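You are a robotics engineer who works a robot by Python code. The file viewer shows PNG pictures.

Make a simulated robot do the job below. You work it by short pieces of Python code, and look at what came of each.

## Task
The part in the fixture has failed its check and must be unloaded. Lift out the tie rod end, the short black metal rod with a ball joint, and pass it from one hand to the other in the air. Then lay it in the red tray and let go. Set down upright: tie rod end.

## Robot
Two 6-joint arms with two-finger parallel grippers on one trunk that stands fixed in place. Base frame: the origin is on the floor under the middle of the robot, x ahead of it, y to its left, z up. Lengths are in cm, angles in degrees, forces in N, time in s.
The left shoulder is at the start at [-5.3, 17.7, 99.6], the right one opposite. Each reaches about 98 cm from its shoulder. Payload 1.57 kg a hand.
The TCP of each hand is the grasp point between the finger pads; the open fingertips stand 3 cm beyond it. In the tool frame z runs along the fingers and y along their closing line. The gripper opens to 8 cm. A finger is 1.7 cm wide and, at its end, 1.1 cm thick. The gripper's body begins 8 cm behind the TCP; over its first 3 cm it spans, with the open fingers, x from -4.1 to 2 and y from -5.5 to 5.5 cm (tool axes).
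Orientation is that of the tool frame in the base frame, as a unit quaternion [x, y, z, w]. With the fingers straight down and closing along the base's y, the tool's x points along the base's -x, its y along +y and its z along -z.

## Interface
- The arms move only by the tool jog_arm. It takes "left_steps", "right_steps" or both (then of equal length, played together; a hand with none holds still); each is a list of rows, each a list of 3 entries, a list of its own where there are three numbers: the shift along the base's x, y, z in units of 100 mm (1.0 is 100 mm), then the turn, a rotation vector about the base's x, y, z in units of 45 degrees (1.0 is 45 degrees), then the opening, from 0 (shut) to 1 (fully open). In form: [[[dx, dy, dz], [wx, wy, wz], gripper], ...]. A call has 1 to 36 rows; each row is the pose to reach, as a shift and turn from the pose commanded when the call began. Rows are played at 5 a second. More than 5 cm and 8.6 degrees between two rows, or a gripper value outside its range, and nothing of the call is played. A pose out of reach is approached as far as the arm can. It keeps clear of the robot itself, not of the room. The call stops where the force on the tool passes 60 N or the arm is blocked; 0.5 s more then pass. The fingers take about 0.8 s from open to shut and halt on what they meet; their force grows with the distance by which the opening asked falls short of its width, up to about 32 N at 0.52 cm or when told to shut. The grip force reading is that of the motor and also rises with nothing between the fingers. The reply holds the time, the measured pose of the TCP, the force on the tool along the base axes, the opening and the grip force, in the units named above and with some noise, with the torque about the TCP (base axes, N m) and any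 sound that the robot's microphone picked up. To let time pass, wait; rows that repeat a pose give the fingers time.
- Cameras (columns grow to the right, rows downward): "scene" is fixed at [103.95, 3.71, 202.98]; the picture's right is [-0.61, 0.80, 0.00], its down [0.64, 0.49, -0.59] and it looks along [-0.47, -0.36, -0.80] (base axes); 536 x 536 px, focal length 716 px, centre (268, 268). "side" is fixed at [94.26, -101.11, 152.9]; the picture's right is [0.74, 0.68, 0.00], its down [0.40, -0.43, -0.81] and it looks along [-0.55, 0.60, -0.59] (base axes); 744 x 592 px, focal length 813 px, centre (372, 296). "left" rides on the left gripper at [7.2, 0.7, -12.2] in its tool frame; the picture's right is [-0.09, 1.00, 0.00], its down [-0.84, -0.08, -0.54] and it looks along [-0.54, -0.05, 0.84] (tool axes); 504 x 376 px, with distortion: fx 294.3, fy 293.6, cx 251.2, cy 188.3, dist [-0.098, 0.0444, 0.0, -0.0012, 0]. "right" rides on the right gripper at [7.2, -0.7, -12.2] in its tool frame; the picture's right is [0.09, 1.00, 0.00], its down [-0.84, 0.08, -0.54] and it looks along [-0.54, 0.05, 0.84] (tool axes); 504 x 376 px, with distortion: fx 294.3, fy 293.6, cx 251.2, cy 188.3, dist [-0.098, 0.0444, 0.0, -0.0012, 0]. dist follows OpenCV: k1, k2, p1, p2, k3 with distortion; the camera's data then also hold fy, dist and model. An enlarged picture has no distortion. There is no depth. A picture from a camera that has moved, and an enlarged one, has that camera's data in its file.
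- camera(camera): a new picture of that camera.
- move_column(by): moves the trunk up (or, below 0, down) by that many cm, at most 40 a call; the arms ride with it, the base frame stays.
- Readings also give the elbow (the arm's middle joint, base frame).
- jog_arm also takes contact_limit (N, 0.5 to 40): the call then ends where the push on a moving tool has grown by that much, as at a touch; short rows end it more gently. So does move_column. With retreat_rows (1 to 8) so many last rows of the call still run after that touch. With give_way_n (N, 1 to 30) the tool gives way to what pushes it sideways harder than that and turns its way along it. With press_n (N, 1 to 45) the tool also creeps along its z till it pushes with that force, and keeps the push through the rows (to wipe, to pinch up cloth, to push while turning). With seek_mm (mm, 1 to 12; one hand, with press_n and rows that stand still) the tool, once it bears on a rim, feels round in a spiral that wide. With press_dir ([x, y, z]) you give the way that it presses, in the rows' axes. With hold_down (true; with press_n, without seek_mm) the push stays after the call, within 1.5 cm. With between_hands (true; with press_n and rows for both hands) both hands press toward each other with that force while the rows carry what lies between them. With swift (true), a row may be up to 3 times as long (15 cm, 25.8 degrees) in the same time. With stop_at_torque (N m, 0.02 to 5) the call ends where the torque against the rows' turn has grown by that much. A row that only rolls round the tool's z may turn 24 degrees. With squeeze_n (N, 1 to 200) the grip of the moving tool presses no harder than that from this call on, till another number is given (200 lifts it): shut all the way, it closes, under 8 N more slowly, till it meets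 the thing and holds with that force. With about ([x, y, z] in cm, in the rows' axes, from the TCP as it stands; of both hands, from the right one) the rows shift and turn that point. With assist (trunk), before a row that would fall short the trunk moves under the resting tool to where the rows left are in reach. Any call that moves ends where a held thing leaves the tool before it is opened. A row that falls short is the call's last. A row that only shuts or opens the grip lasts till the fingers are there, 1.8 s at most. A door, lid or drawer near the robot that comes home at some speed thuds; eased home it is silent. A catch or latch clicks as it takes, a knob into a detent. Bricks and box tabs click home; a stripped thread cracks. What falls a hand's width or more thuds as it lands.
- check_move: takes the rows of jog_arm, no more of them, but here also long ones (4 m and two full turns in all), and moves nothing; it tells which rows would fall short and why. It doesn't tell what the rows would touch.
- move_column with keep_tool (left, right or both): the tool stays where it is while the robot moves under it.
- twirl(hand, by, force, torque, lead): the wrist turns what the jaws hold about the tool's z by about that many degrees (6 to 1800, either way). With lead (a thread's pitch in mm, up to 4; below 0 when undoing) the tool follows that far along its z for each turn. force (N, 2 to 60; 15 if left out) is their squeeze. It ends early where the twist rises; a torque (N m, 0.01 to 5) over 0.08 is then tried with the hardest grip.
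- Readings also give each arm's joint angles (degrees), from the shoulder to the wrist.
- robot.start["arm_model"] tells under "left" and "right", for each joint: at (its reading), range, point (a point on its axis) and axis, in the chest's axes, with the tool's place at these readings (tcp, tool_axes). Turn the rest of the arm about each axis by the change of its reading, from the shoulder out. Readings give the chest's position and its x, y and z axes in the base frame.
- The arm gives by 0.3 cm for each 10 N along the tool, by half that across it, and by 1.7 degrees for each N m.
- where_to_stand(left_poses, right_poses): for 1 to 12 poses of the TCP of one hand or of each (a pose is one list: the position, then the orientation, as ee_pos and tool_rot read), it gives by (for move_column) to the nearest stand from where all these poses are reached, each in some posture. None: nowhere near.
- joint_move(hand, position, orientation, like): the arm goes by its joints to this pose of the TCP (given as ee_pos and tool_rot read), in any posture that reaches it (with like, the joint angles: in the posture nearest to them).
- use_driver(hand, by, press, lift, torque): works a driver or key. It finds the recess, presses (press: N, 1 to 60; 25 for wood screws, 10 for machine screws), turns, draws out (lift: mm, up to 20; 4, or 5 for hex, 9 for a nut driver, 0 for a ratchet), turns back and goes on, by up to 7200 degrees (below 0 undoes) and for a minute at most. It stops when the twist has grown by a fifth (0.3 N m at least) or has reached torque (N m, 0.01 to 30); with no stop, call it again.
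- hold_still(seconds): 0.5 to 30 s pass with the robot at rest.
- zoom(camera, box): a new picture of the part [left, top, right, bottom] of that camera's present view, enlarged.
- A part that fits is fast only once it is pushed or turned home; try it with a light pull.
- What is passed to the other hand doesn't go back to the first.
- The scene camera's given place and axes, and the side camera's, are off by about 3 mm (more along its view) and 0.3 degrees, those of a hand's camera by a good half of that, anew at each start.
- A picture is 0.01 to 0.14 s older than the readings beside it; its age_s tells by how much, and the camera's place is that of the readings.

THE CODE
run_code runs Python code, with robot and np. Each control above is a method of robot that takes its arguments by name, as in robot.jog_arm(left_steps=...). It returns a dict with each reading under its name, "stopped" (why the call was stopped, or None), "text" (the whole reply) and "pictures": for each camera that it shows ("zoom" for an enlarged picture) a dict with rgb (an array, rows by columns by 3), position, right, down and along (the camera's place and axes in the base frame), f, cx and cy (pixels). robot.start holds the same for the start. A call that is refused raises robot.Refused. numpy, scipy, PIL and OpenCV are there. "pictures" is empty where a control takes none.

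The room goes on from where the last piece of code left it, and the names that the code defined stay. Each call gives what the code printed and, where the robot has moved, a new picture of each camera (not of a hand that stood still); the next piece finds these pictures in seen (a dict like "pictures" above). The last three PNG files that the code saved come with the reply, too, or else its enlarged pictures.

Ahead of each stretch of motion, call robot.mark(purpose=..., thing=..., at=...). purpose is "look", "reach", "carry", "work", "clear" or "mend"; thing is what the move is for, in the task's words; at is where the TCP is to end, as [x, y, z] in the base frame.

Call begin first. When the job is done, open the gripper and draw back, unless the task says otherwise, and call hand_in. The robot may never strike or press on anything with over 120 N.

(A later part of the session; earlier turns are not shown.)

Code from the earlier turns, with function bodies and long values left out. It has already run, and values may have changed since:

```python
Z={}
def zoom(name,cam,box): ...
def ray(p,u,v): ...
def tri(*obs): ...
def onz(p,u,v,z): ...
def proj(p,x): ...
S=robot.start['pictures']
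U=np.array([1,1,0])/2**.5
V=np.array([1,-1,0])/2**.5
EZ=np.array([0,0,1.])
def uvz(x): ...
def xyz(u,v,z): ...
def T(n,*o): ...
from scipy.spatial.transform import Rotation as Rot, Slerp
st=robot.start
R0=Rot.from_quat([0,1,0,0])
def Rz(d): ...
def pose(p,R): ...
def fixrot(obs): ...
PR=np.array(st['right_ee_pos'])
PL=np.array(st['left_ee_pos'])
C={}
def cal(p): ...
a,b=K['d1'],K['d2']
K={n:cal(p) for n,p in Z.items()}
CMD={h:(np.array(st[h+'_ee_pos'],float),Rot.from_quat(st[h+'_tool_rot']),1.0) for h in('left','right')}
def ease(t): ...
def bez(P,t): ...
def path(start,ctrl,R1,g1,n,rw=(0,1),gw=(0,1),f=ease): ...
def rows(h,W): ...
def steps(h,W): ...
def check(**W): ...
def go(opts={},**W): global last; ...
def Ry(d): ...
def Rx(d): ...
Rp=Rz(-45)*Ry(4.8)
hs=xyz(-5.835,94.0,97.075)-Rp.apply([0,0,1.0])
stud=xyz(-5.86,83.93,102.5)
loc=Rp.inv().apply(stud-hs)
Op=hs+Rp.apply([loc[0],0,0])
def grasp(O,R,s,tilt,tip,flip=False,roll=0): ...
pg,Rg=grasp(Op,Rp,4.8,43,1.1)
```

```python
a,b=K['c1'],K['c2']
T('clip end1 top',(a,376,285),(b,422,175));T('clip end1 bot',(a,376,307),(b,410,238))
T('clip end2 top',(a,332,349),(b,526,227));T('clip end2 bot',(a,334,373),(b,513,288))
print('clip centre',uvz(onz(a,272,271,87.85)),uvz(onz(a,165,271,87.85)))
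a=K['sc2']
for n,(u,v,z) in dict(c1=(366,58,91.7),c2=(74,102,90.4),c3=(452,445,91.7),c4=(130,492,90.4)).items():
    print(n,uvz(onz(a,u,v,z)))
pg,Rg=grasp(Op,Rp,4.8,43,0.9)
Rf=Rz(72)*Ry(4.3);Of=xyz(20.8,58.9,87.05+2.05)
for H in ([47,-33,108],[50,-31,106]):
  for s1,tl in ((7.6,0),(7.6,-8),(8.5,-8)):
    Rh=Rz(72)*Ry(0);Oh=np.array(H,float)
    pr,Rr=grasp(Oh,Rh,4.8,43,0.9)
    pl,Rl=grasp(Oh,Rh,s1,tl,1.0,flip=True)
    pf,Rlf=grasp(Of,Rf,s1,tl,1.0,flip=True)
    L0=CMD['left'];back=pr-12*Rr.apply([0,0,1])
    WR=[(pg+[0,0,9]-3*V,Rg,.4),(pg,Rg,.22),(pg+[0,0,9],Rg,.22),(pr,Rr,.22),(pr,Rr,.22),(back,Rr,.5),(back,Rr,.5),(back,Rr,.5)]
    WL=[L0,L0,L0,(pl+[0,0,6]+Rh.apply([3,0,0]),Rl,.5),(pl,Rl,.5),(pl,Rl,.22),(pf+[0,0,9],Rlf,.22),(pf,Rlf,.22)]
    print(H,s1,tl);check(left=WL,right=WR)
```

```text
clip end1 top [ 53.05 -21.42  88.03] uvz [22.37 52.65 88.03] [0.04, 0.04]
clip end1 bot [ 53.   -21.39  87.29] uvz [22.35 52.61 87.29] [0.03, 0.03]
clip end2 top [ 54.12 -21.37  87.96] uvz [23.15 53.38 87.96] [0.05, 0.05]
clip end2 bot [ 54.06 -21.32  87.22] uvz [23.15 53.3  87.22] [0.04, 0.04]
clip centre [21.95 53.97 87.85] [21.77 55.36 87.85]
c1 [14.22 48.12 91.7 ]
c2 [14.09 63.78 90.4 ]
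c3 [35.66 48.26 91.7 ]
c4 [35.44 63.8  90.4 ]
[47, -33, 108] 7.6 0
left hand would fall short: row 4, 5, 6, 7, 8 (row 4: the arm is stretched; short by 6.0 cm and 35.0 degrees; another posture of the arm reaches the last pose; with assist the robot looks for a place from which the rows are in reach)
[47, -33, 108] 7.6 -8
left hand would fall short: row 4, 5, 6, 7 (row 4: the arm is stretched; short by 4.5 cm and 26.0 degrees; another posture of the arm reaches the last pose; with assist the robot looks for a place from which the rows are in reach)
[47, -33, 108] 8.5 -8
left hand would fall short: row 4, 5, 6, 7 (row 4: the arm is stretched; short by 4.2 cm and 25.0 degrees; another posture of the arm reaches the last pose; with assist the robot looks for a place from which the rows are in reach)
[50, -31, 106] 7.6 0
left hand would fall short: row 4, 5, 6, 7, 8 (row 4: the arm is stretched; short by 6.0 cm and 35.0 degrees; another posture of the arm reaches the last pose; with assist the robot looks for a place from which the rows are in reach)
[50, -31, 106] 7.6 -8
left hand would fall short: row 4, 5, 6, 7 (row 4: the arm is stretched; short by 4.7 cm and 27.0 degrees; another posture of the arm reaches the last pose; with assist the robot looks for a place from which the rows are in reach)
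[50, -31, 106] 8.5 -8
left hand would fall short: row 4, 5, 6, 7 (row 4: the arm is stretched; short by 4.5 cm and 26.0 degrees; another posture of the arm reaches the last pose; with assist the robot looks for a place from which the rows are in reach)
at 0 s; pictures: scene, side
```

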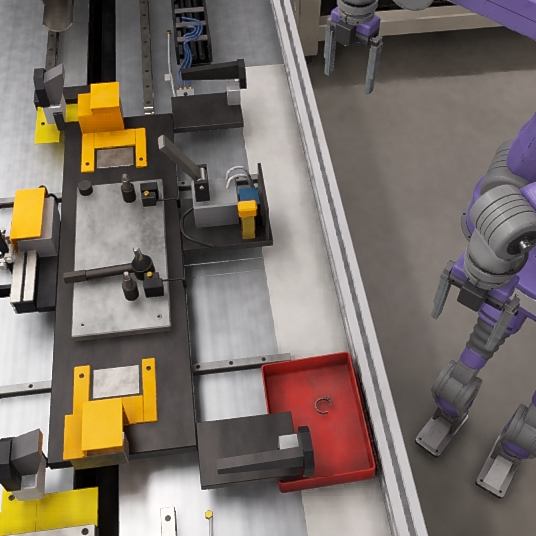

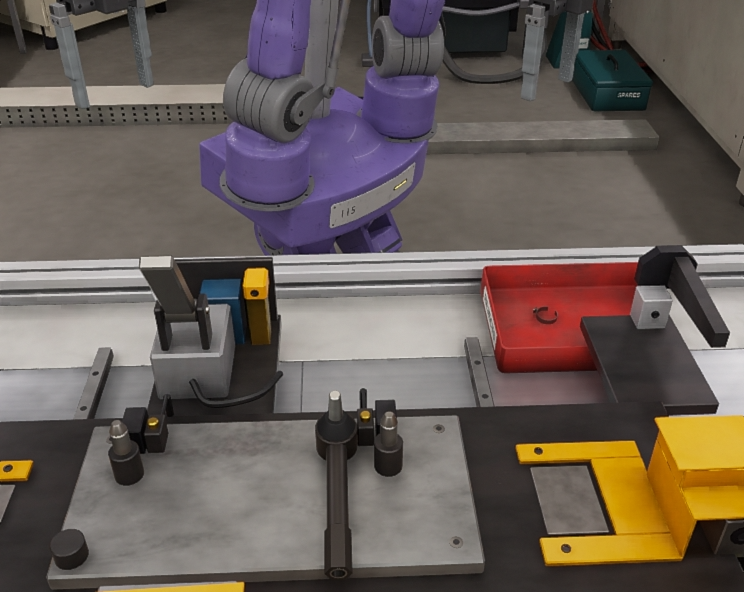

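```python
Rf=Rz(73)*Ry(4.3);Of=xyz(20.5,59.1,87.25+2.09)
ch=np.array(st['chest position']);CA=np.array(st['chest axes'])
def stretch(h,p,R):
    w=CA@(p-22*R.apply([0,0,1])-ch)-[3,17.66*(1 if h=='left' else -1),0]
    return round(float(np.hypot(np.hypot(w[0],w[1])-10,w[2])),1)
print('right',stretch('right',pg,Rg),stretch('right',pg+[0,0,9],Rg))
for H,ro in ((xyz(13,55,101),0),(xyz(13,55,102),-10)):
  for s1,tl in ((7.6,0),(7.6,-8),(8.5,-8)):
    Rh=Rz(68)*Rx(ro);Oh=np.array(H,float)
    pr,Rr=grasp(Oh,Rh,4.8,43,0.9)
    pl,Rl=grasp(Oh,Rh,s1,tl,0.95,flip=True,roll=-5)
    pf,Rlf=grasp(Of,Rf,s1,tl,0.95,flip=True,roll=-5)
    L0=CMD['left'];back=pr-12*Rr.apply([0,0,1])
    WR=[(pg+[0,0,9]-3*V,Rg,.4),(pg,Rg,.22),(pg+[0,0,9],Rg,.22),(pr,Rr,.22),(pr,Rr,.22),(back,Rr,.5),(back,Rr,.5),(back,Rr,.5)]
    WL=[L0,L0,L0,(pl+Rh.apply([2,0,5]),Rl,.5),(pl,Rl,.5),(pl,Rl,.22),(pf+[0,0,7],Rlf,.22),(pf,Rlf,.22)]
    print(H,ro,s1,tl,[stretch('left',*w[:2]) for w in WL]);check(left=WL,right=WR)
```

```text
right 58.0 61.2
[ 48.08 -29.7  101.  ] 0 7.6 0 [56.7, 56.7, 56.7, 64.9, 63.0, 63.0, 65.2, 63.3]
every row is in reach
[ 48.08 -29.7  101.  ] 0 7.6 -8 [56.7, 56.7, 56.7, 64.2, 62.3, 62.3, 64.5, 62.6]
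every row is in reach
[ 48.08 -29.7  101.  ] 0 8.5 -8 [56.7, 56.7, 56.7, 64.1, 62.1, 62.1, 64.3, 62.4]
every row is in reach
[ 48.08 -29.7  102.  ] -10 7.6 0 [56.7, 56.7, 56.7, 60.8, 59.5, 59.5, 65.2, 63.3]
every row is in reach
[ 48.08 -29.7  102.  ] -10 7.6 -8 [56.7, 56.7, 56.7, 60.1, 58.8, 58.8, 64.5, 62.6]
every row is in reach
[ 48.08 -29.7  102.  ] -10 8.5 -8 [56.7, 56.7, 56.7, 60.0, 58.6, 58.6, 64.3, 62.4]
every row is in reach
at 0 s; pictures: scene, side
```

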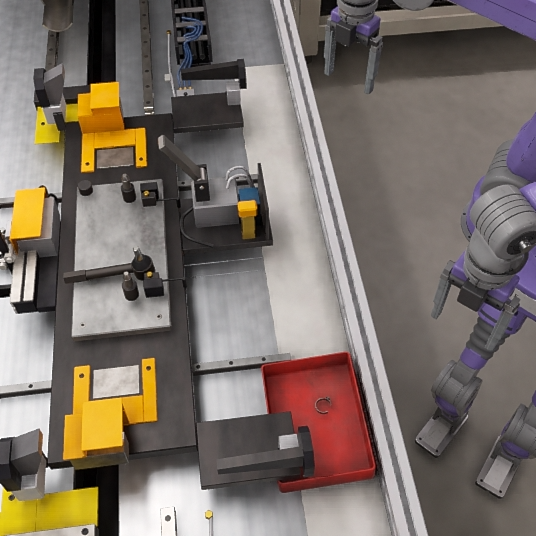

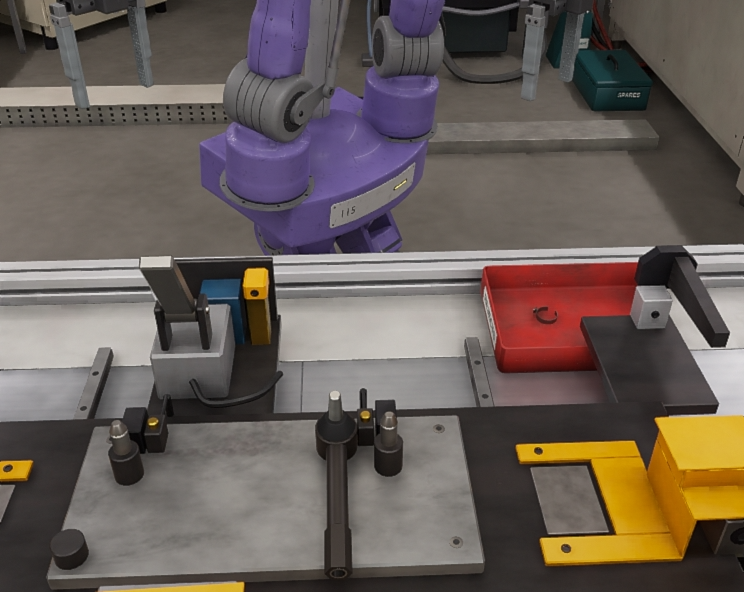

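```python
Rh=Rz(68);Oh=xyz(13,55,101);pr,Rr=grasp(Oh,Rh,4.8,43,0.9)
for s1,tl in ((7.2,0),(6.5,0),(5,20)):
    pl,Rl=grasp(Oh,Rh,s1,tl,0.95,flip=True,roll=-5)
    print(s1,tl);check(left=[CMD['left'],(pl+Rh.apply([6,0,0]),Rl,.5),(pl,Rl,.22)],right=[(pr,Rr,.22)]*3)
pre=pg+[0,0,7.5]-2*V
W=path(CMD['right'],[xyz(-10,58,117),xyz(-5.8,80,114),pre],Rg,0.375,17,rw=(0,0.9),gw=(0.2,0.8))
print(steps('right',W));print(np.array([uvz(w[0]) for w in W]))
r=check(right=W)
if 'every row' in r['text']:
    robot.mark(purpose='reach',thing='tie rod end',at=[float(x) for x in pg])
    go(right=W)
    zoom('g1','side',[270,290,430,490]);zoom('g2','scene',[95,200,195,300])
```

```text
7.2 0
every row is in reach
6.5 0
every row is in reach
5 20
every row is in reach
(np.float64(5.626726678922042), np.float64(5.977017607277227))
[[-31.75  41.31 116.73]
 [-30.12  42.62 116.74]
 [-27.6   44.79 116.73]
 [-24.47  47.78 116.66]
 [-21.05  51.49 116.48]
 [-17.64  55.77 116.15]
 [-14.51  60.41 115.63]
 [-11.83  65.15 114.89]
 [ -9.7   69.72 113.92]
 [ -8.14  73.86 112.74]
 [ -7.08  77.37 111.42]
 [ -6.42  80.15 110.04]
 [ -6.07  82.19 108.69]
 [ -5.9   83.56 107.48]
 [ -5.85  84.39 106.53]
 [ -5.84  84.82 105.92]
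 [ -5.83  84.95 105.7 ]]
every row is in reach
Traceback (most recent call last):
  File "code10", line 12, in <module>
    go(right=W)
    ~~^^^^^^^^^
  File "code7", line 30, in go
    r=robot.jog_arm(**{h+'_steps':rows(h,w) for h,w in W.items()},**opts)
Refused: row 5 steps farther than a row can; nothing moved
at 0 s; pictures: scene, side
```

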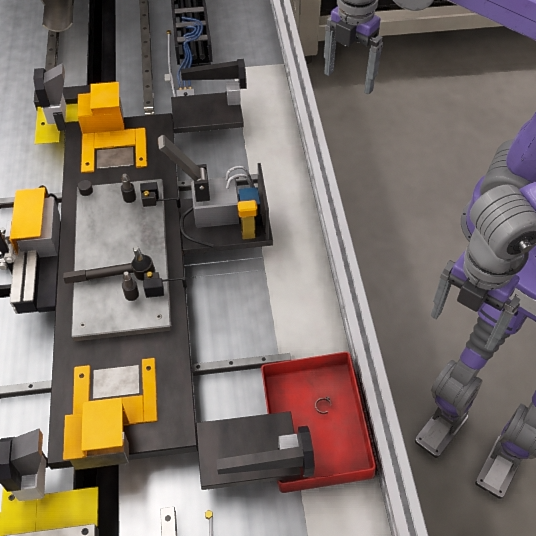

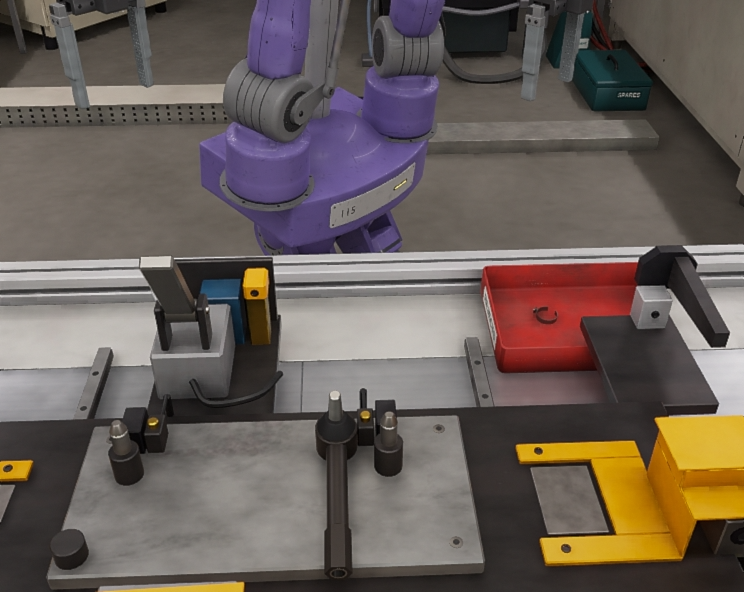

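```python
W=path(CMD['right'],[xyz(-10,58,117),xyz(-5.8,80,114),pre],Rg,0.375,21,rw=(0,0.9),gw=(0.2,0.8))
print(steps('right',W))
robot.mark(purpose='reach',thing='tie rod end',at=[float(x) for x in pg])
go(right=W)
zoom('g1','side',[270,290,430,490]);zoom('g2','scene',[95,200,195,300])
```

```text
(np.float64(4.543619547916304), np.float64(4.843600382373698))
right err uvz [ 0.09 -0.14 -0.07] rot [ 0.05  0.02 -0.04]
t: 4.5
left_ee_pos: [40.65, -7.69, 113.91]
left_tool_rot: [-0.001, 1.0, 0.0, 0.0]
left_contact_force: [-0.1, -0.1, 1.4]
left_wrist_torque: [-0.01, 0.04, 0.01]
left_finger_gap: 8.02
left_finger_force: 0.0
left_joint angles: [-32.0, 12.3, 0.0, 73.9, -4.3, 83.2, 32.3]
left_elbow: [5.41, 13.94, 131.97]
right_ee_pos: [55.91, -64.03, 105.63]
right_tool_rot: [0.362, 0.873, -0.125, 0.302]
right_contact_force: [-0.9, 0.2, 0.0]
right_wrist_torque: [0.01, 0.01, 0.0]
right_finger_gap: 2.91
right_finger_force: 0.2
right_joint angles: [37.5, 32.9, 0.0, 87.3, -1.4, 45.9, 10.1]
right_elbow: [13.43, -29.08, 126.15]
right joints allow a turn about the tool's z of: [160.0, -180.0]
trunk travel left (down, up): [-27.8, 5.0]
chest position: [-8.21, -0.03, 99.96]
chest axes: [[0.9903, 0.0, -0.139], [0.0, 1.0, 0.0], [0.139, 0.0, 0.9903]]
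g1 {'position': array([  94.26, -101.11,  152.9 ]), 'right': array([0.74, 0.68, 0.  ]), 'down': array([ 0.4 , -0.43, -0.81]), 'along': array([-0.55,  0.6 , -0.59]), 'f': 2407.2, 'cx': 437.1, 'cy': 17.8, 'age_s': 0.064} (592, 744, 3)
g2 {'position': array([103.95,   3.71, 202.98]), 'right': array([-0.61,  0.8 ,  0.  ]), 'down': array([ 0.64,  0.49, -0.59]), 'along': array([-0.47, -0.36, -0.8 ]), 'f': 3837.4, 'cx': 927.3, 'cy': 364.5, 'age_s': 0.063} (536, 536, 3)
at 4 s; pictures: scene, right, side, g1.png, g2.png
```

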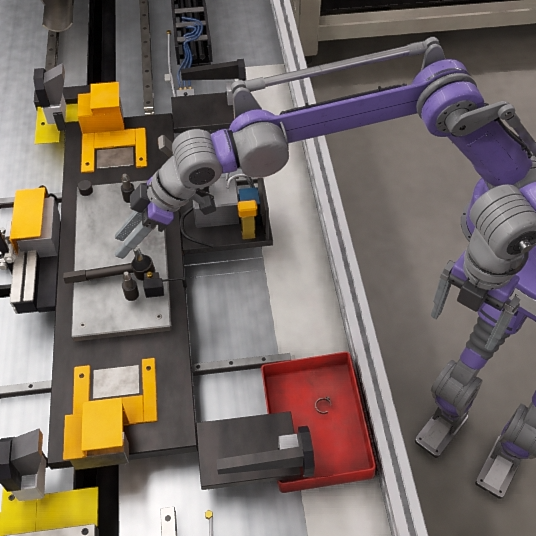

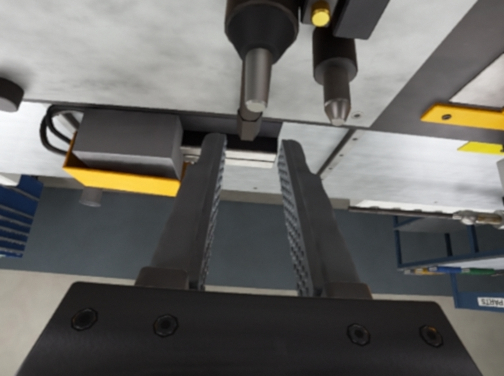

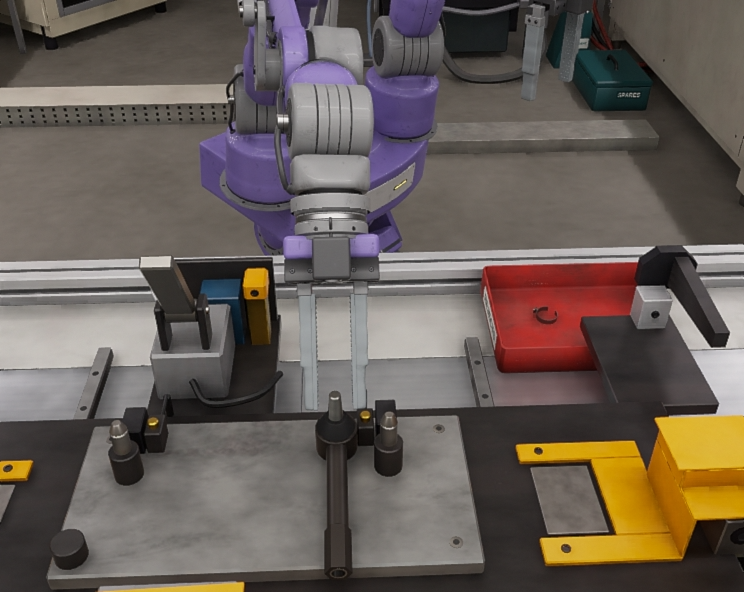

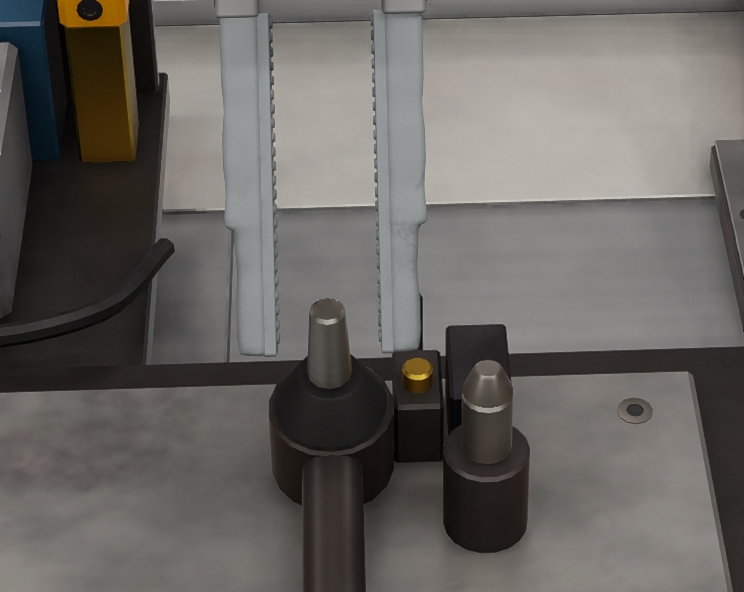

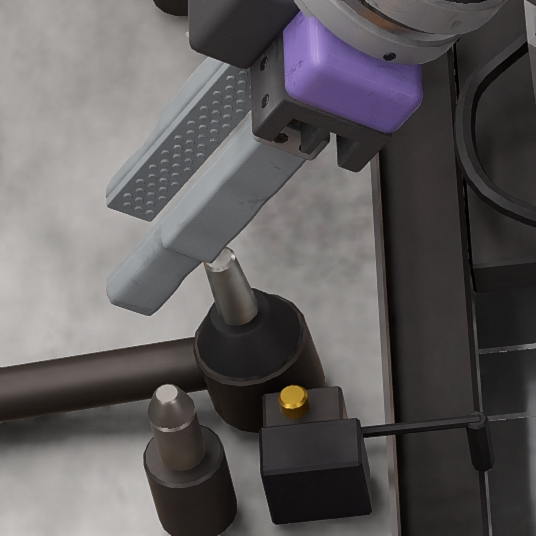

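```python
def meas(h,r=None):
    r=r or last
    return np.array(r[h+'_ee_pos']),Rot.from_quat(r[h+'_tool_rot'])
P,R=meas('right')
a,b=cal(Z['g2']),cal(Z['g1'])
x=T('-u finger inner top corner',(a,107,206),(b,277,354));print('tool',R.inv().apply(x-P))
for sx in(-.75,.75):
    for sy in(-1.5,1.5):
        q=P+R.apply([sx,sy,3]);print(sx,sy,uvz(q),proj(a,q),proj(b,q))
h=zoom('h1','right',[170,0,380,170])
print(proj(h,stud),proj(h,xyz(-1.05,85.85,101.66)),proj(h,xyz(-3.05,82.14,98.12)))
zoom('g3','scene',[125,115,245,235])
```

```text
-u finger inner top corner [ 56.63 -66.94 103.99] uvz [ -7.29  87.38 103.99] [0.0, 0.0]
tool [-1.01 -1.55  2.88]
-0.75 -1.5 [ -7.24  87.25 103.73] [112.4  211.59] [278.91 357.27]
-0.75 1.5 [ -4.24  87.25 103.73] [112.8  282.02] [382.11 354.19]
0.75 -1.5 [ -7.24  86.07 102.81] [152.62 225.46] [280.54 352.01]
0.75 1.5 [ -4.24  86.07 102.81] [153.58 295.62] [381.59 349.  ]
h1 {'position': array([ 46.14, -55.21, 110.85]), 'right': array([ 0.65,  0.76, -0.06]), 'down': array([ 0.28, -0.17,  0.94]), 'along': array([ 0.7 , -0.63, -0.33]), 'f': 616.6, 'cx': 198.3, 'cy': 414.7, 'age_s': 0.018} (376, 504, 3)
[204.32 247.71] [377.44 278.37] [342.19  51.4 ]
g3 {'position': array([103.95,   3.71, 202.98]), 'right': array([-0.61,  0.8 ,  0.  ]), 'down': array([ 0.64,  0.49, -0.59]), 'along': array([-0.47, -0.36, -0.8 ]), 'f': 3197.8, 'cx': 638.7, 'cy': 683.4, 'age_s': 0.063} (536, 536, 3)
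at 4 s; pictures: h1.png, g3.png
```

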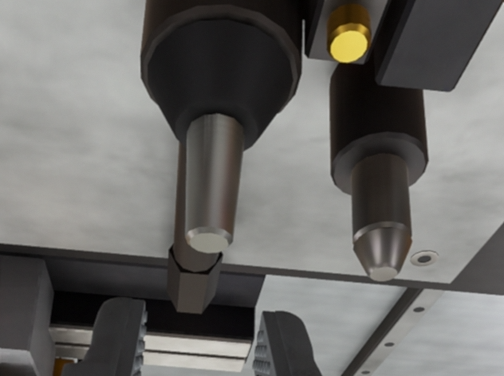

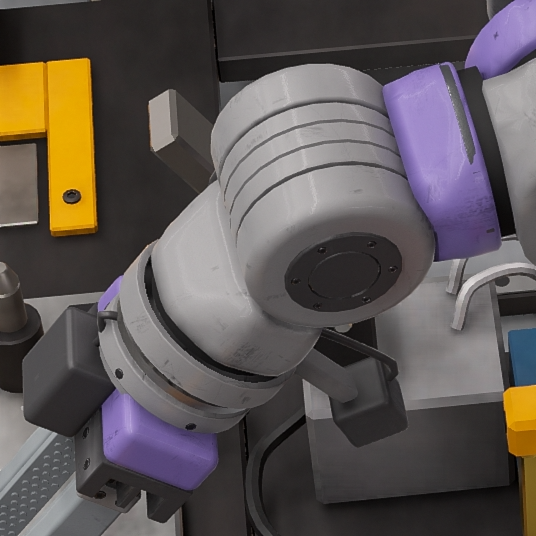

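```python
pg2=pg+[0,0,-0.05]
robot.mark(purpose='reach',thing='tie rod end',at=[float(x) for x in pg2])
W=path(CMD['right'],[pg2+[0,0,3.5],pg2],Rg,0.375,9)
r=go(dict(contact_limit=8),right=W)
print(r['stopped'])
if not r['stopped'] and np.linalg.norm(meas('right')[0]-pg2)<0.4:
    go(right=[(pg2,Rg,0.0)])
zoom('g1','side',[260,380,420,590]);zoom('g2','scene',[90,215,190,315])
```

```text
right err uvz [ 0.03 -0.11 -0.05] rot [ 0.05  0.02 -0.04]
t: 8.2
left_ee_pos: [40.66, -7.7, 113.91]
left_tool_rot: [-0.001, 1.0, 0.0, 0.0]
left_contact_force: [0.0, -0.5, 0.8]
left_wrist_torque: [0.0, 0.01, 0.02]
left_finger_gap: 8.02
left_finger_force: 0.0
left_joint angles: [-32.0, 12.3, 0.0, 73.9, -4.3, 83.2, 32.3]
left_elbow: [5.41, 13.94, 131.97]
right_ee_pos: [57.3, -65.51, 98.1]
right_tool_rot: [0.362, 0.873, -0.125, 0.302]
right_contact_force: [0.7, -0.1, 0.3]
right_wrist_torque: [-0.01, -0.03, 0.0]
right_finger_gap: 2.91
right_finger_force: 0.0
right_joint angles: [37.3, 39.3, 0.0, 96.4, -1.6, 45.9, 10.3]
right_elbow: [15.58, -30.64, 123.41]
right joints allow a turn about the tool's z of: [160.0, -180.0]
trunk travel left (down, up): [-27.8, 5.0]
chest position: [-8.2, -0.03, 99.97]
chest axes: [[0.9903, 0.0, -0.1391], [0.0, 1.0, 0.0], [0.1391, 0.0, 0.9903]]
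None
right err uvz [ 0.04 -0.11 -0.04] rot [ 0.05  0.02 -0.04]
t: 8.8
left_ee_pos: [40.65, -7.69, 113.91]
left_tool_rot: [-0.001, 1.0, 0.0, 0.0]
left_contact_force: [-1.5, 0.1, 0.6]
left_mean force: [0.16, 0.08, -0.05]
left_wrist_torque: [0.01, 0.0, 0.01]
left_finger_gap: 8.02
left_finger_force: 0.1
left_joint angles: [-32.0, 12.3, 0.0, 73.9, -4.3, 83.2, 32.3]
left_elbow: [5.41, 13.94, 131.97]
right_ee_pos: [57.31, -65.5, 98.11]
right_tool_rot: [0.362, 0.873, -0.125, 0.302]
right_contact_force: [0.4, 0.7, -0.2]
right_mean force: [0.5, 0.02, 0.43]
right_wrist_torque: [-0.02, 0.0, 0.0]
right_finger_gap: 1.83
right_finger_force: 31.7
right_joint angles: [37.3, 39.3, 0.0, 96.4, -1.6, 45.9, 10.3]
right_elbow: [15.42, -31.07, 123.42]
right joints allow a turn about the tool's z of: [160.0, -180.0]
trunk travel left (down, up): [-27.8, 5.0]
chest position: [-8.21, -0.03, 99.97]
chest axes: [[0.9903, 0.0, -0.139], [0.0, 1.0, 0.0], [0.139, 0.0, 0.9903]]
g1 {'position': array([  94.26, -101.11,  152.9 ]), 'right': array([0.74, 0.68, 0.  ]), 'down': array([ 0.4 , -0.43, -0.81]), 'along': array([-0.55,  0.6 , -0.59]), 'f': 2292.6, 'cx': 462.2, 'cy': -236.8, 'age_s': 0.091} (592, 744, 3)
g2 {'position': array([103.95,   3.71, 202.98]), 'right': array([-0.61,  0.8 ,  0.  ]), 'down': array([ 0.64,  0.49, -0.59]), 'along': array([-0.47, -0.36, -0.8 ]), 'f': 3837.4, 'cx': 954.1, 'cy': 284.1, 'age_s': 0.09} (536, 536, 3)
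at 9 s; pictures: scene, right, side, g1.png, g2.png
```

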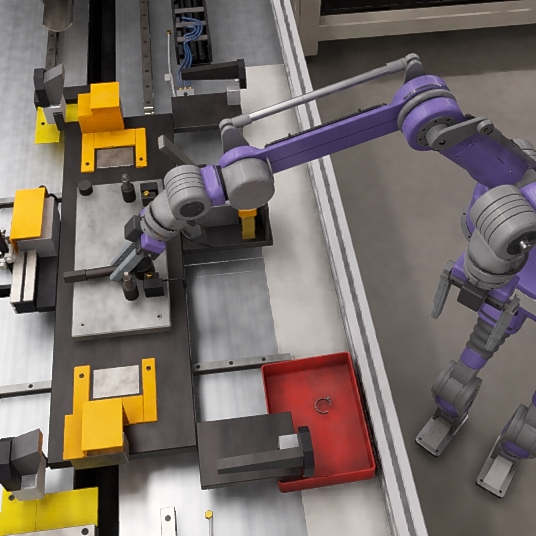

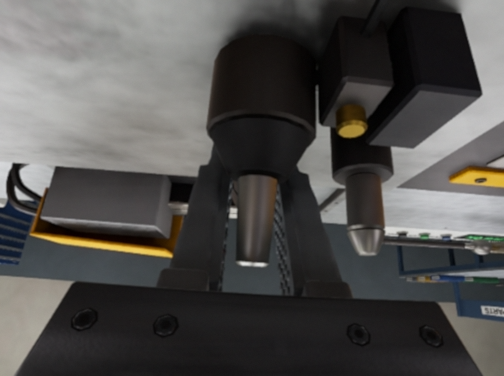

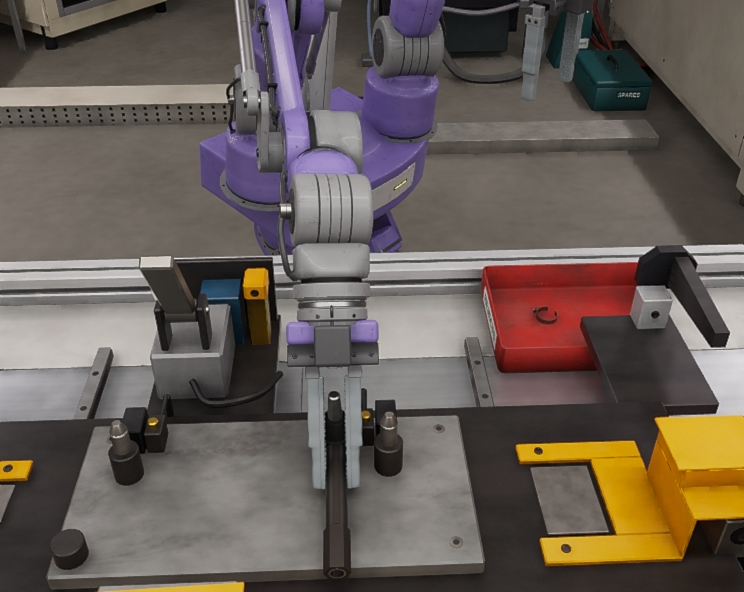

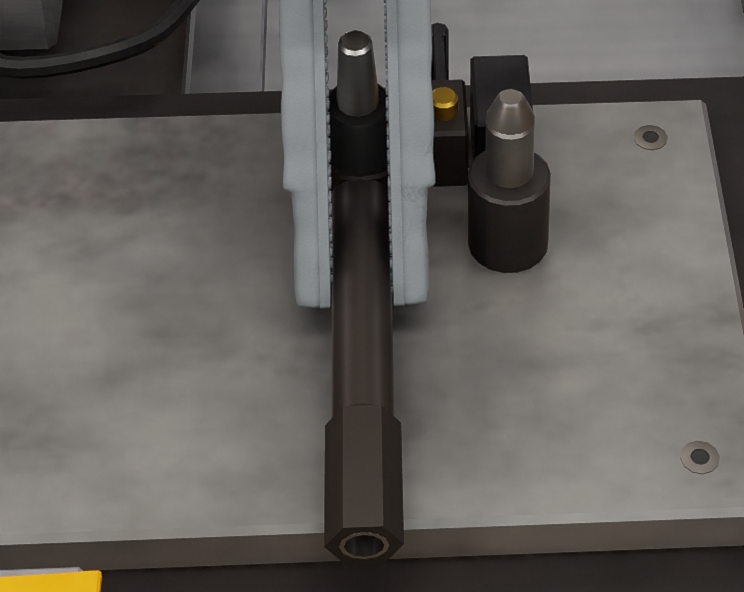

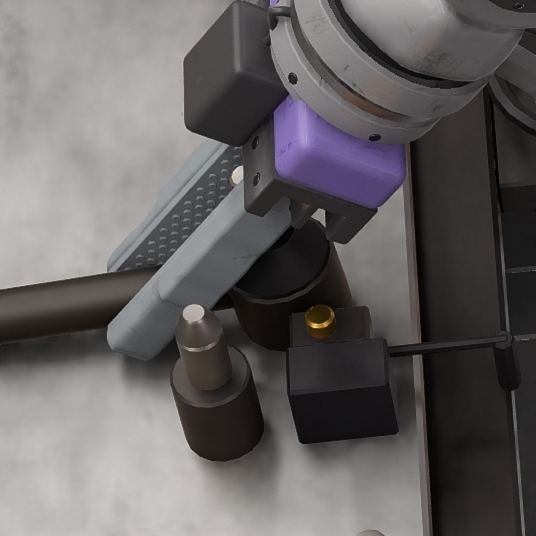

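```python
P,R=meas('right')
inR=(R.inv().apply(Op-0.1*U-P),R.inv()*Rp)   # part in right tool frame
up=pg2+[0,0,9.5]-0.5*U-1.5*V
W=path(CMD['right'],[pg2+[0,0,4]-0.2*U,pg2+[0,0,7.5]-0.5*U,up],Rg,0.0,9)
print(steps('right',W));check(right=W)
robot.mark(purpose='carry',thing='tie rod end',at=[float(x) for x in up])
r=go(right=W)
zoom('g1','side',[260,300,420,510]);zoom('g2','scene',[35,195,165,295])
```

```text
(np.float64(1.7461949651153281), np.float64(0.0))
every row is in reach
right err uvz [-0.15  0.17 -0.15] rot [ 0.05  0.02 -0.04]
t: 11.1
left_ee_pos: [40.68, -7.73, 113.9]
left_tool_rot: [-0.001, 1.0, 0.0, 0.0]
left_contact_force: [-1.2, -0.3, -0.4]
left_wrist_torque: [-0.02, -0.03, 0.01]
left_finger_gap: 8.02
left_finger_force: 0.1
left_joint angles: [-32.0, 12.3, 0.0, 73.9, -4.3, 83.2, 32.3]
left_elbow: [5.41, 13.94, 131.97]
right_ee_pos: [55.96, -65.13, 107.5]
right_tool_rot: [0.362, 0.873, -0.125, 0.302]
right_contact_force: [-0.1, -0.7, -3.4]
right_wrist_torque: [-0.02, 0.0, 0.01]
right_finger_gap: 1.82
right_finger_force: 32.4
right_joint angles: [38.3, 34.0, 0.0, 83.1, -0.6, 45.8, 8.9]
right_elbow: [13.56, -29.6, 125.62]
right joints allow a turn about the tool's z of: [160.0, -180.0]
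trunk travel left (down, up): [-27.8, 5.0]
chest position: [-8.18, -0.05, 99.97]
chest axes: [[0.9903, 0.0, -0.1393], [0.0, 1.0, 0.0003], [0.1393, -0.0003, 0.9903]]
g1 {'position': array([  94.26, -101.11,  152.9 ]), 'right': array([0.74, 0.68, 0.  ]), 'down': array([ 0.4 , -0.43, -0.81]), 'along': array([-0.55,  0.6 , -0.59]), 'f': 2292.6, 'cx': 462.2, 'cy': -11.3, 'age_s': 0.066} (592, 744, 3)
g2 {'position': array([103.95,   3.71, 202.98]), 'right': array([-0.61,  0.8 ,  0.  ]), 'down': array([ 0.64,  0.49, -0.59]), 'along': array([-0.47, -0.36, -0.8 ]), 'f': 2951.8, 'cx': 960.7, 'cy': 362.8, 'age_s': 0.065} (536, 536, 3)
at 11 s; pictures: scene, right, side, g1.png, g2.png
```

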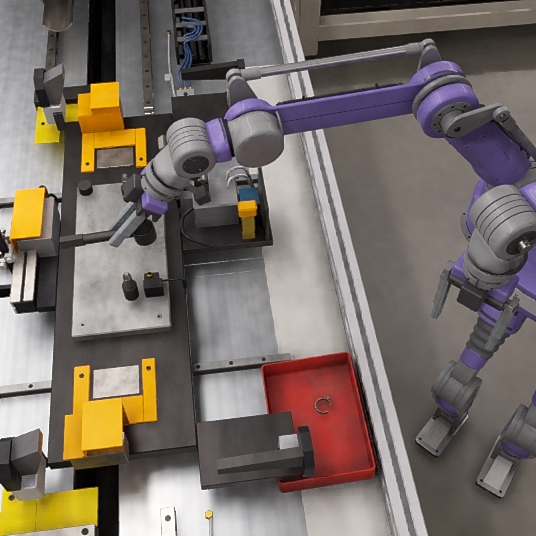

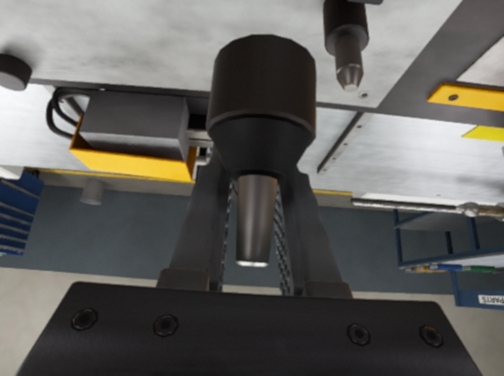

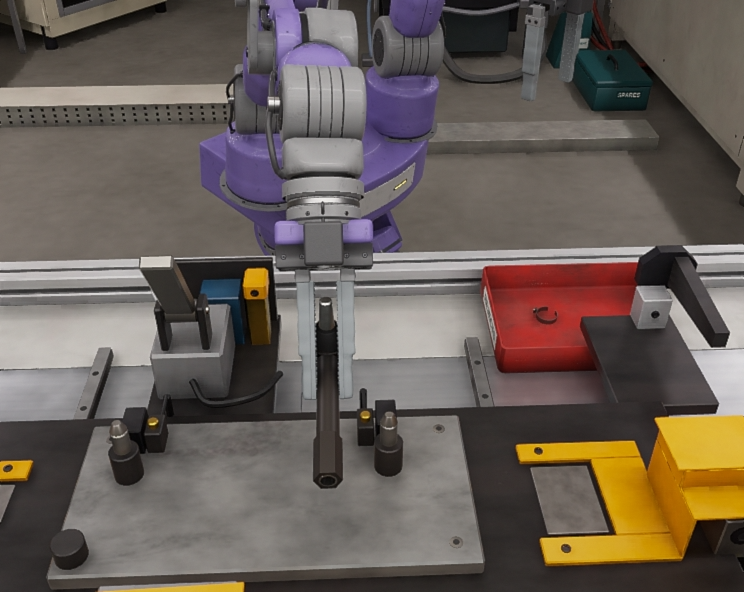

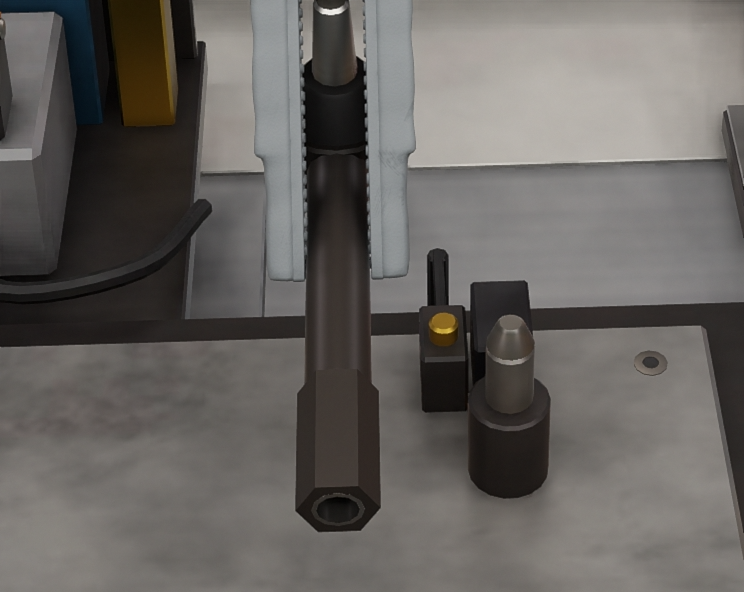

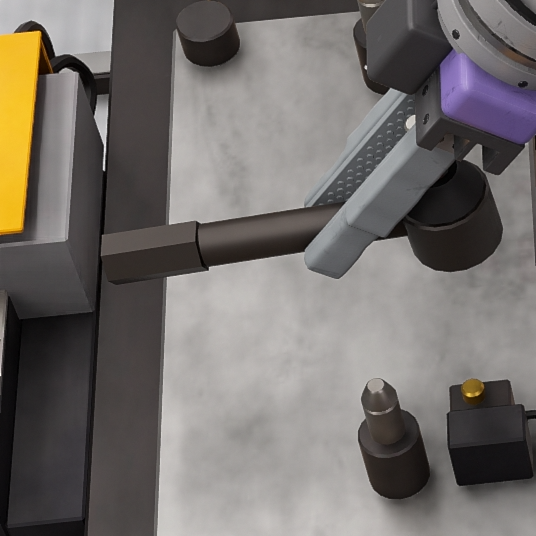

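```python
from scipy.spatial import cKDTree
def box(x,y,z,d=0.4):
    g=[np.linspace(a,b,max(2,int(abs(b-a)/d)+2)) for a,b in(x,y,z)]
    G=np.stack(np.meshgrid(*g,indexing='ij'),-1);m=np.zeros(G.shape[:3],bool)
    m[[0,-1]]=1;m[:,[0,-1]]=1;m[:,:,[0,-1]]=1
    return G[m]
def cyl(r0,r1,z0,z1,d=0.3):
    n=int(abs(z1-z0)/d)+2;a=np.linspace(0,2*np.pi,36,endpoint=False)
    return np.vstack([np.c_[r*np.cos(a),r*np.sin(a),a*0+z] for r,z in zip(np.linspace(r0,r1,n),np.linspace(z0,z1,n))])
def hand(gap):
    g=gap/2
    return np.vstack([box((-.85,.85),(s*g,s*(g+1.1)),(-1,3),.25) for s in(1,-1)]+[box((-.9,.9),(s*g,s*(g+1.5)),(-8,-1)) for s in(1,-1)]+
      [box((-2,2),(-3.9,3.9),(-12,-8)),box((-4.1,-2),(-1.6,1.6),(-12.3,-8)),cyl(3.3,3.3,-18,-12,.6),cyl(5.3,5.3,-26,-18,.8),box((5.5,10),(-2.4,2.4),(-15.5,-11),.6)])
PART=np.vstack([cyl(2,2,-1.95,1.3),cyl(1.8,.9,1.3,2.8),cyl(.7,.55,2.8,5.56),cyl(.95,.95,1.8,10.5)[:,[2,0,1]],cyl(1.15,1.15,10.5,14.5)[:,[2,0,1]]])
B=np.array([U,V,EZ])
ENV={k:v@B for k,v in dict(disc=box((30.4,37.3),(58.6,60.2),(95,101.3)),bracket=box((24.3,35.3),(60.2,76),(90.5,92.1)),cube=box((30.2,33.6),(60.2,63.3),(92,96.6)),
  clip=cyl(1.45,1.45,87.25,88.05)+[21.95,53.97,0],pin=cyl(1.35,.75,95,101.7)+[-1.05,85.85,0],
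  walls=np.vstack([box((14.2,14.4),(48.2,63.8),(87,91.7)),box((35.3,35.5),(48.2,63.8),(87,91.7)),box((14.2,35.5),(48.2,48.4),(87,91.7)),box((14.2,35.5),(63.5,63.7),(87,90.4))]),
  clamp=box((-24,-13.5),(60,78),(90,113),1)).items()}
ET={k:cKDTree(v) for k,v in ENV.items()}
def world(pts,p,R): return R.apply(pts)+p
def envd(pts): return {k:round(float(t.query(pts)[0].min()),1) for k,t in ET.items()}
def dist(a,b): return round(float(cKDTree(a).query(b)[0].min()),2)
def partof(w,rel): return w[0]+w[1].apply(rel[0]),w[1]*rel[1]
Oh=xyz(13,55,101.5);Rh=Rz(68)*Rx(-5)
Rr=Rh*inR[1].inv();pr=Oh-Rr.apply(inR[0])
S1,TL,RO=7.6,-3,-5
pl,Rl=grasp(Oh,Rh,S1,TL,0.95,flip=True,roll=RO)
plpre=pl-5*Rl.apply([0,0,1])+Rh.apply([2,0,0])
N=24
WR=path(CMD['right'],[xyz(-4,72,108),xyz(9,58,104.5),pr],Rr,0.0,N)
WL=path(CMD['left'],[plpre+[0,0,5]-5*V+1*U,plpre],Rl,0.5,N,gw=(0.3,0.9))
print(steps('right',WR),steps('left',WL))
for a,b in list(zip(WR,WL))[::2]+[(WR[-1],WL[-1])]:
    A=np.vstack([world(hand(1.85),*a[:2]),world(PART,*partof(a,inR))]);Bl=world(hand(b[2]*8),*b[:2])
    print(uvz(a[0]),dist(A,Bl),envd(A),min(envd(Bl).values()),stretch('left',*b[:2]))
check(left=WL,right=WR)
print(dist(world(hand(1.85),pr,Rr),world(hand(1.85),pl,Rl)))
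pf,Rlf=grasp(Of,Rf,S1,TL,0.95,flip=True,roll=RO)
Hf=world(hand(2.8),pf,Rlf);print(envd(Hf),Hf[:,2].min(),envd(world(PART,Of,Rf)))
```

```text
(np.float64(2.88469031673798), np.float64(7.394886183958093)) (np.float64(1.1288059848436773), np.float64(7.354815502155509))
[ -6.3   85.28 107.66] 35.84 {'disc': 37.0, 'bracket': 31.9, 'cube': 37.5, 'clip': 36.8, 'pin': 4.0, 'walls': 26.8, 'clamp': 3.3} 21.5 56.8
[ -6.02  83.91 107.68] 34.64 {'disc': 37.3, 'bracket': 31.6, 'cube': 37.9, 'clip': 36.6, 'pin': 3.8, 'walls': 26.9, 'clamp': 3.1} 21.3 57.2
[ -5.29  81.27 107.65] 32.65 {'disc': 37.7, 'bracket': 30.8, 'cube': 38.0, 'clip': 36.4, 'pin': 3.9, 'walls': 26.1, 'clamp': 2.3} 20.8 57.9
[ -3.87  77.57 107.46] 30.48 {'disc': 36.3, 'bracket': 28.8, 'cube': 35.9, 'clip': 34.7, 'pin': 2.6, 'walls': 23.8, 'clamp': 0.8} 20.1 58.8
[ -1.62  73.13 107.04] 28.18 {'disc': 32.3, 'bracket': 23.3, 'cube': 31.9, 'clip': 31.3, 'pin': 5.7, 'walls': 20.5, 'clamp': 0.3} 19.3 59.7
[  1.38  68.42 106.4 ] 25.18 {'disc': 25.0, 'bracket': 18.3, 'cube': 24.2, 'clip': 26.5, 'pin': 13.0, 'walls': 16.3, 'clamp': 1.0} 17.4 60.5
[  4.82  63.93 105.59] 20.65 {'disc': 17.2, 'bracket': 14.3, 'cube': 17.2, 'clip': 20.9, 'pin': 19.6, 'walls': 12.0, 'clamp': 2.3} 14.7 61.2
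[  8.26  60.08 104.76] 14.26 {'disc': 11.2, 'bracket': 11.3, 'cube': 12.3, 'clip': 15.9, 'pin': 24.0, 'walls': 10.5, 'clamp': 4.1} 12.7 61.6
[ 11.28  57.14 104.02] 6.88 {'disc': 7.9, 'bracket': 9.9, 'cube': 9.5, 'clip': 13.5, 'pin': 25.8, 'walls': 9.6, 'clamp': 7.0} 11.6 61.9
[ 13.59  55.17 103.46] 3.91 {'disc': 7.0, 'bracket': 10.9, 'cube': 9.4, 'clip': 12.9, 'pin': 25.0, 'walls': 8.6, 'clamp': 8.3} 10.8 62.0
[ 15.09  54.03 103.1 ] 3.3 {'disc': 8.0, 'bracket': 11.7, 'cube': 10.5, 'clip': 12.5, 'pin': 24.2, 'walls': 8.0, 'clamp': 9.3} 10.2 62.1
[ 15.81  53.54 102.93] 3.31 {'disc': 8.9, 'bracket': 11.6, 'cube': 11.3, 'clip': 12.4, 'pin': 23.7, 'walls': 7.8, 'clamp': 10.0} 9.9 62.2
[ 15.9   53.48 102.91] 3.33 {'disc': 9.0, 'bracket': 11.5, 'cube': 11.4, 'clip': 12.4, 'pin': 23.6, 'walls': 7.7, 'clamp': 10.1} 9.9 62.2
every row is in reach
0.8
{'disc': 1.2, 'bracket': 2.1, 'cube': 2.9, 'clip': 1.8, 'pin': 37.5, 'walls': 3.7, 'clamp': 37.4} 87.50634973604885 {'disc': 6.6, 'bracket': 1.9, 'cube': 5.5, 'clip': 1.7, 'pin': 31.4, 'walls': 1.5, 'clamp': 32.0}
at 11 s; pictures: scene, side
```

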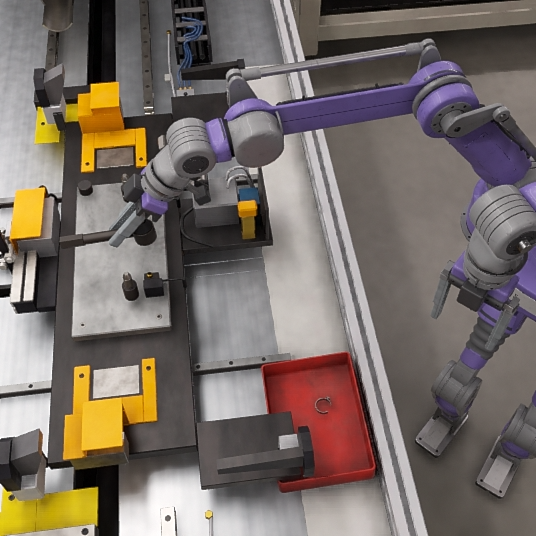

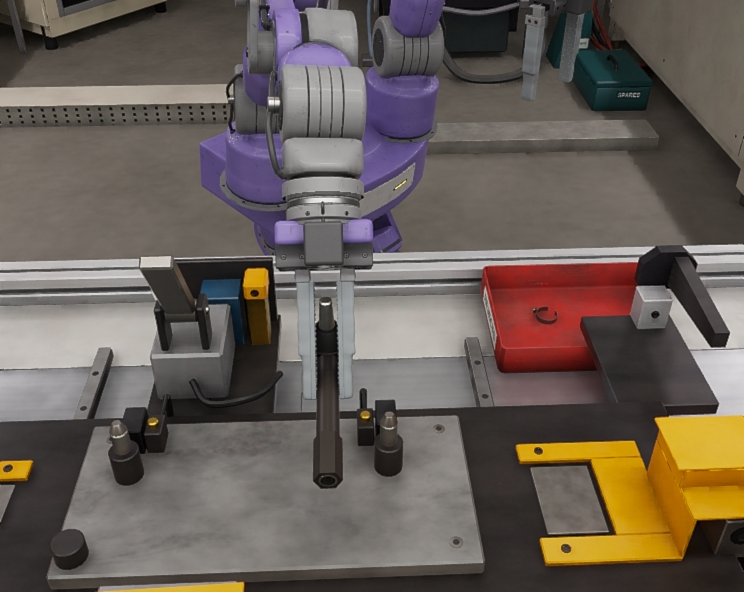

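```python
WR=path(CMD['right'],[xyz(2,75,109),xyz(10,58,105),pr],Rr,0.0,N)
print(steps('right',WR),steps('left',WL))
m=[]
for a,b in zip(WR,WL):
    A=np.vstack([world(hand(1.85),*a[:2]),world(PART,*partof(a,inR))]);Bl=world(hand(b[2]*8),*b[:2])
    m.append((dist(A,Bl),min(envd(A).values())))
m=np.array(m);print(m.min(0))
r=check(left=WL,right=WR)
if 'every row' in r['text'] and m.min()>2:
    robot.mark(purpose='carry',thing='tie rod end',at=[float(x) for x in pr])
    go(left=WL,right=WR)
    for n,c in(('g1','side'),('g2','scene')):
        q=proj(cal(S[c]),Oh+Rh.apply([6,0,3]));w=100 if c=='side' else 70
        zoom(n,c,[int(q[0]-w),int(q[1]-w),int(q[0]+w),int(q[1]+w)])
```

```text
(np.float64(2.881238316003326), np.float64(7.394886183958093)) (np.float64(1.1288059848436773), np.float64(7.354815502155509))
[3.24 2.7 ]
every row is in reach
left err uvz [  1.66 -14.61   5.42] rot [  5.44 -10.14 105.96]
right err uvz [-20.75  30.33   4.88] rot [   7.65   -0.95 -106.68]
t: 12.3
left_ee_pos: [41.53, -8.49, 113.85]
left_tool_rot: [0.052, 0.999, 0.003, 0.005]
left_contact_force: [0.8, -0.2, 0.9]
left_wrist_torque: [-0.01, -0.01, -0.02]
left_finger_gap: 8.02
left_finger_force: 0.0
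left_joint angles: [-32.7, 14.0, 0.0, 73.4, -4.9, 82.8, 26.9]
left_elbow: [6.26, 13.23, 131.74]
right_ee_pos: [55.83, -62.69, 107.79]
right_tool_rot: [0.313, 0.889, -0.108, 0.315]
right_contact_force: [0.2, -0.6, -0.6]
right_wrist_torque: [0.03, -0.01, 0.01]
right_finger_gap: 0.01
right_finger_force: 24.2
right_joint angles: [38.3, 30.0, 0.0, 85.7, 5.1, 44.8, 0.2]
right_elbow: [12.09, -28.3, 127.24]
left joints allow a turn about the tool's z of: [200.0, -140.0]
right joints allow a turn about the tool's z of: [170.0, -170.0]
trunk travel left (down, up): [-27.8, 5.0]
chest position: [-8.21, -0.02, 99.97]
chest axes: [[0.9903, 0.0, -0.139], [0.0, 1.0, -0.0001], [0.139, 0.0001, 0.9903]]
heard: thud
stopped in row 4 (right hand): the held thing left the tool; the commanded pose is now the measured one
g1 {'position': array([  94.26, -101.11,  152.9 ]), 'right': array([0.74, 0.68, 0.  ]), 'down': array([ 0.4 , -0.43, -0.81]), 'along': array([-0.55,  0.6 , -0.59]), 'f': 2407.2, 'cx': -104.6, 'cy': 589.0, 'age_s': 0.102} (592, 744, 3)
g2 {'position': array([103.95,   3.71, 202.98]), 'right': array([-0.61,  0.8 ,  0.  ]), 'down': array([ 0.64,  0.49, -0.59]), 'along': array([-0.47, -0.36, -0.8 ]), 'f': 2741.0, 'cx': 11.5, 'cy': 3.8, 'age_s': 0.1} (536, 536, 3)
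at 12 s; pictures: scene, right, left, side, g1.png, g2.png
```

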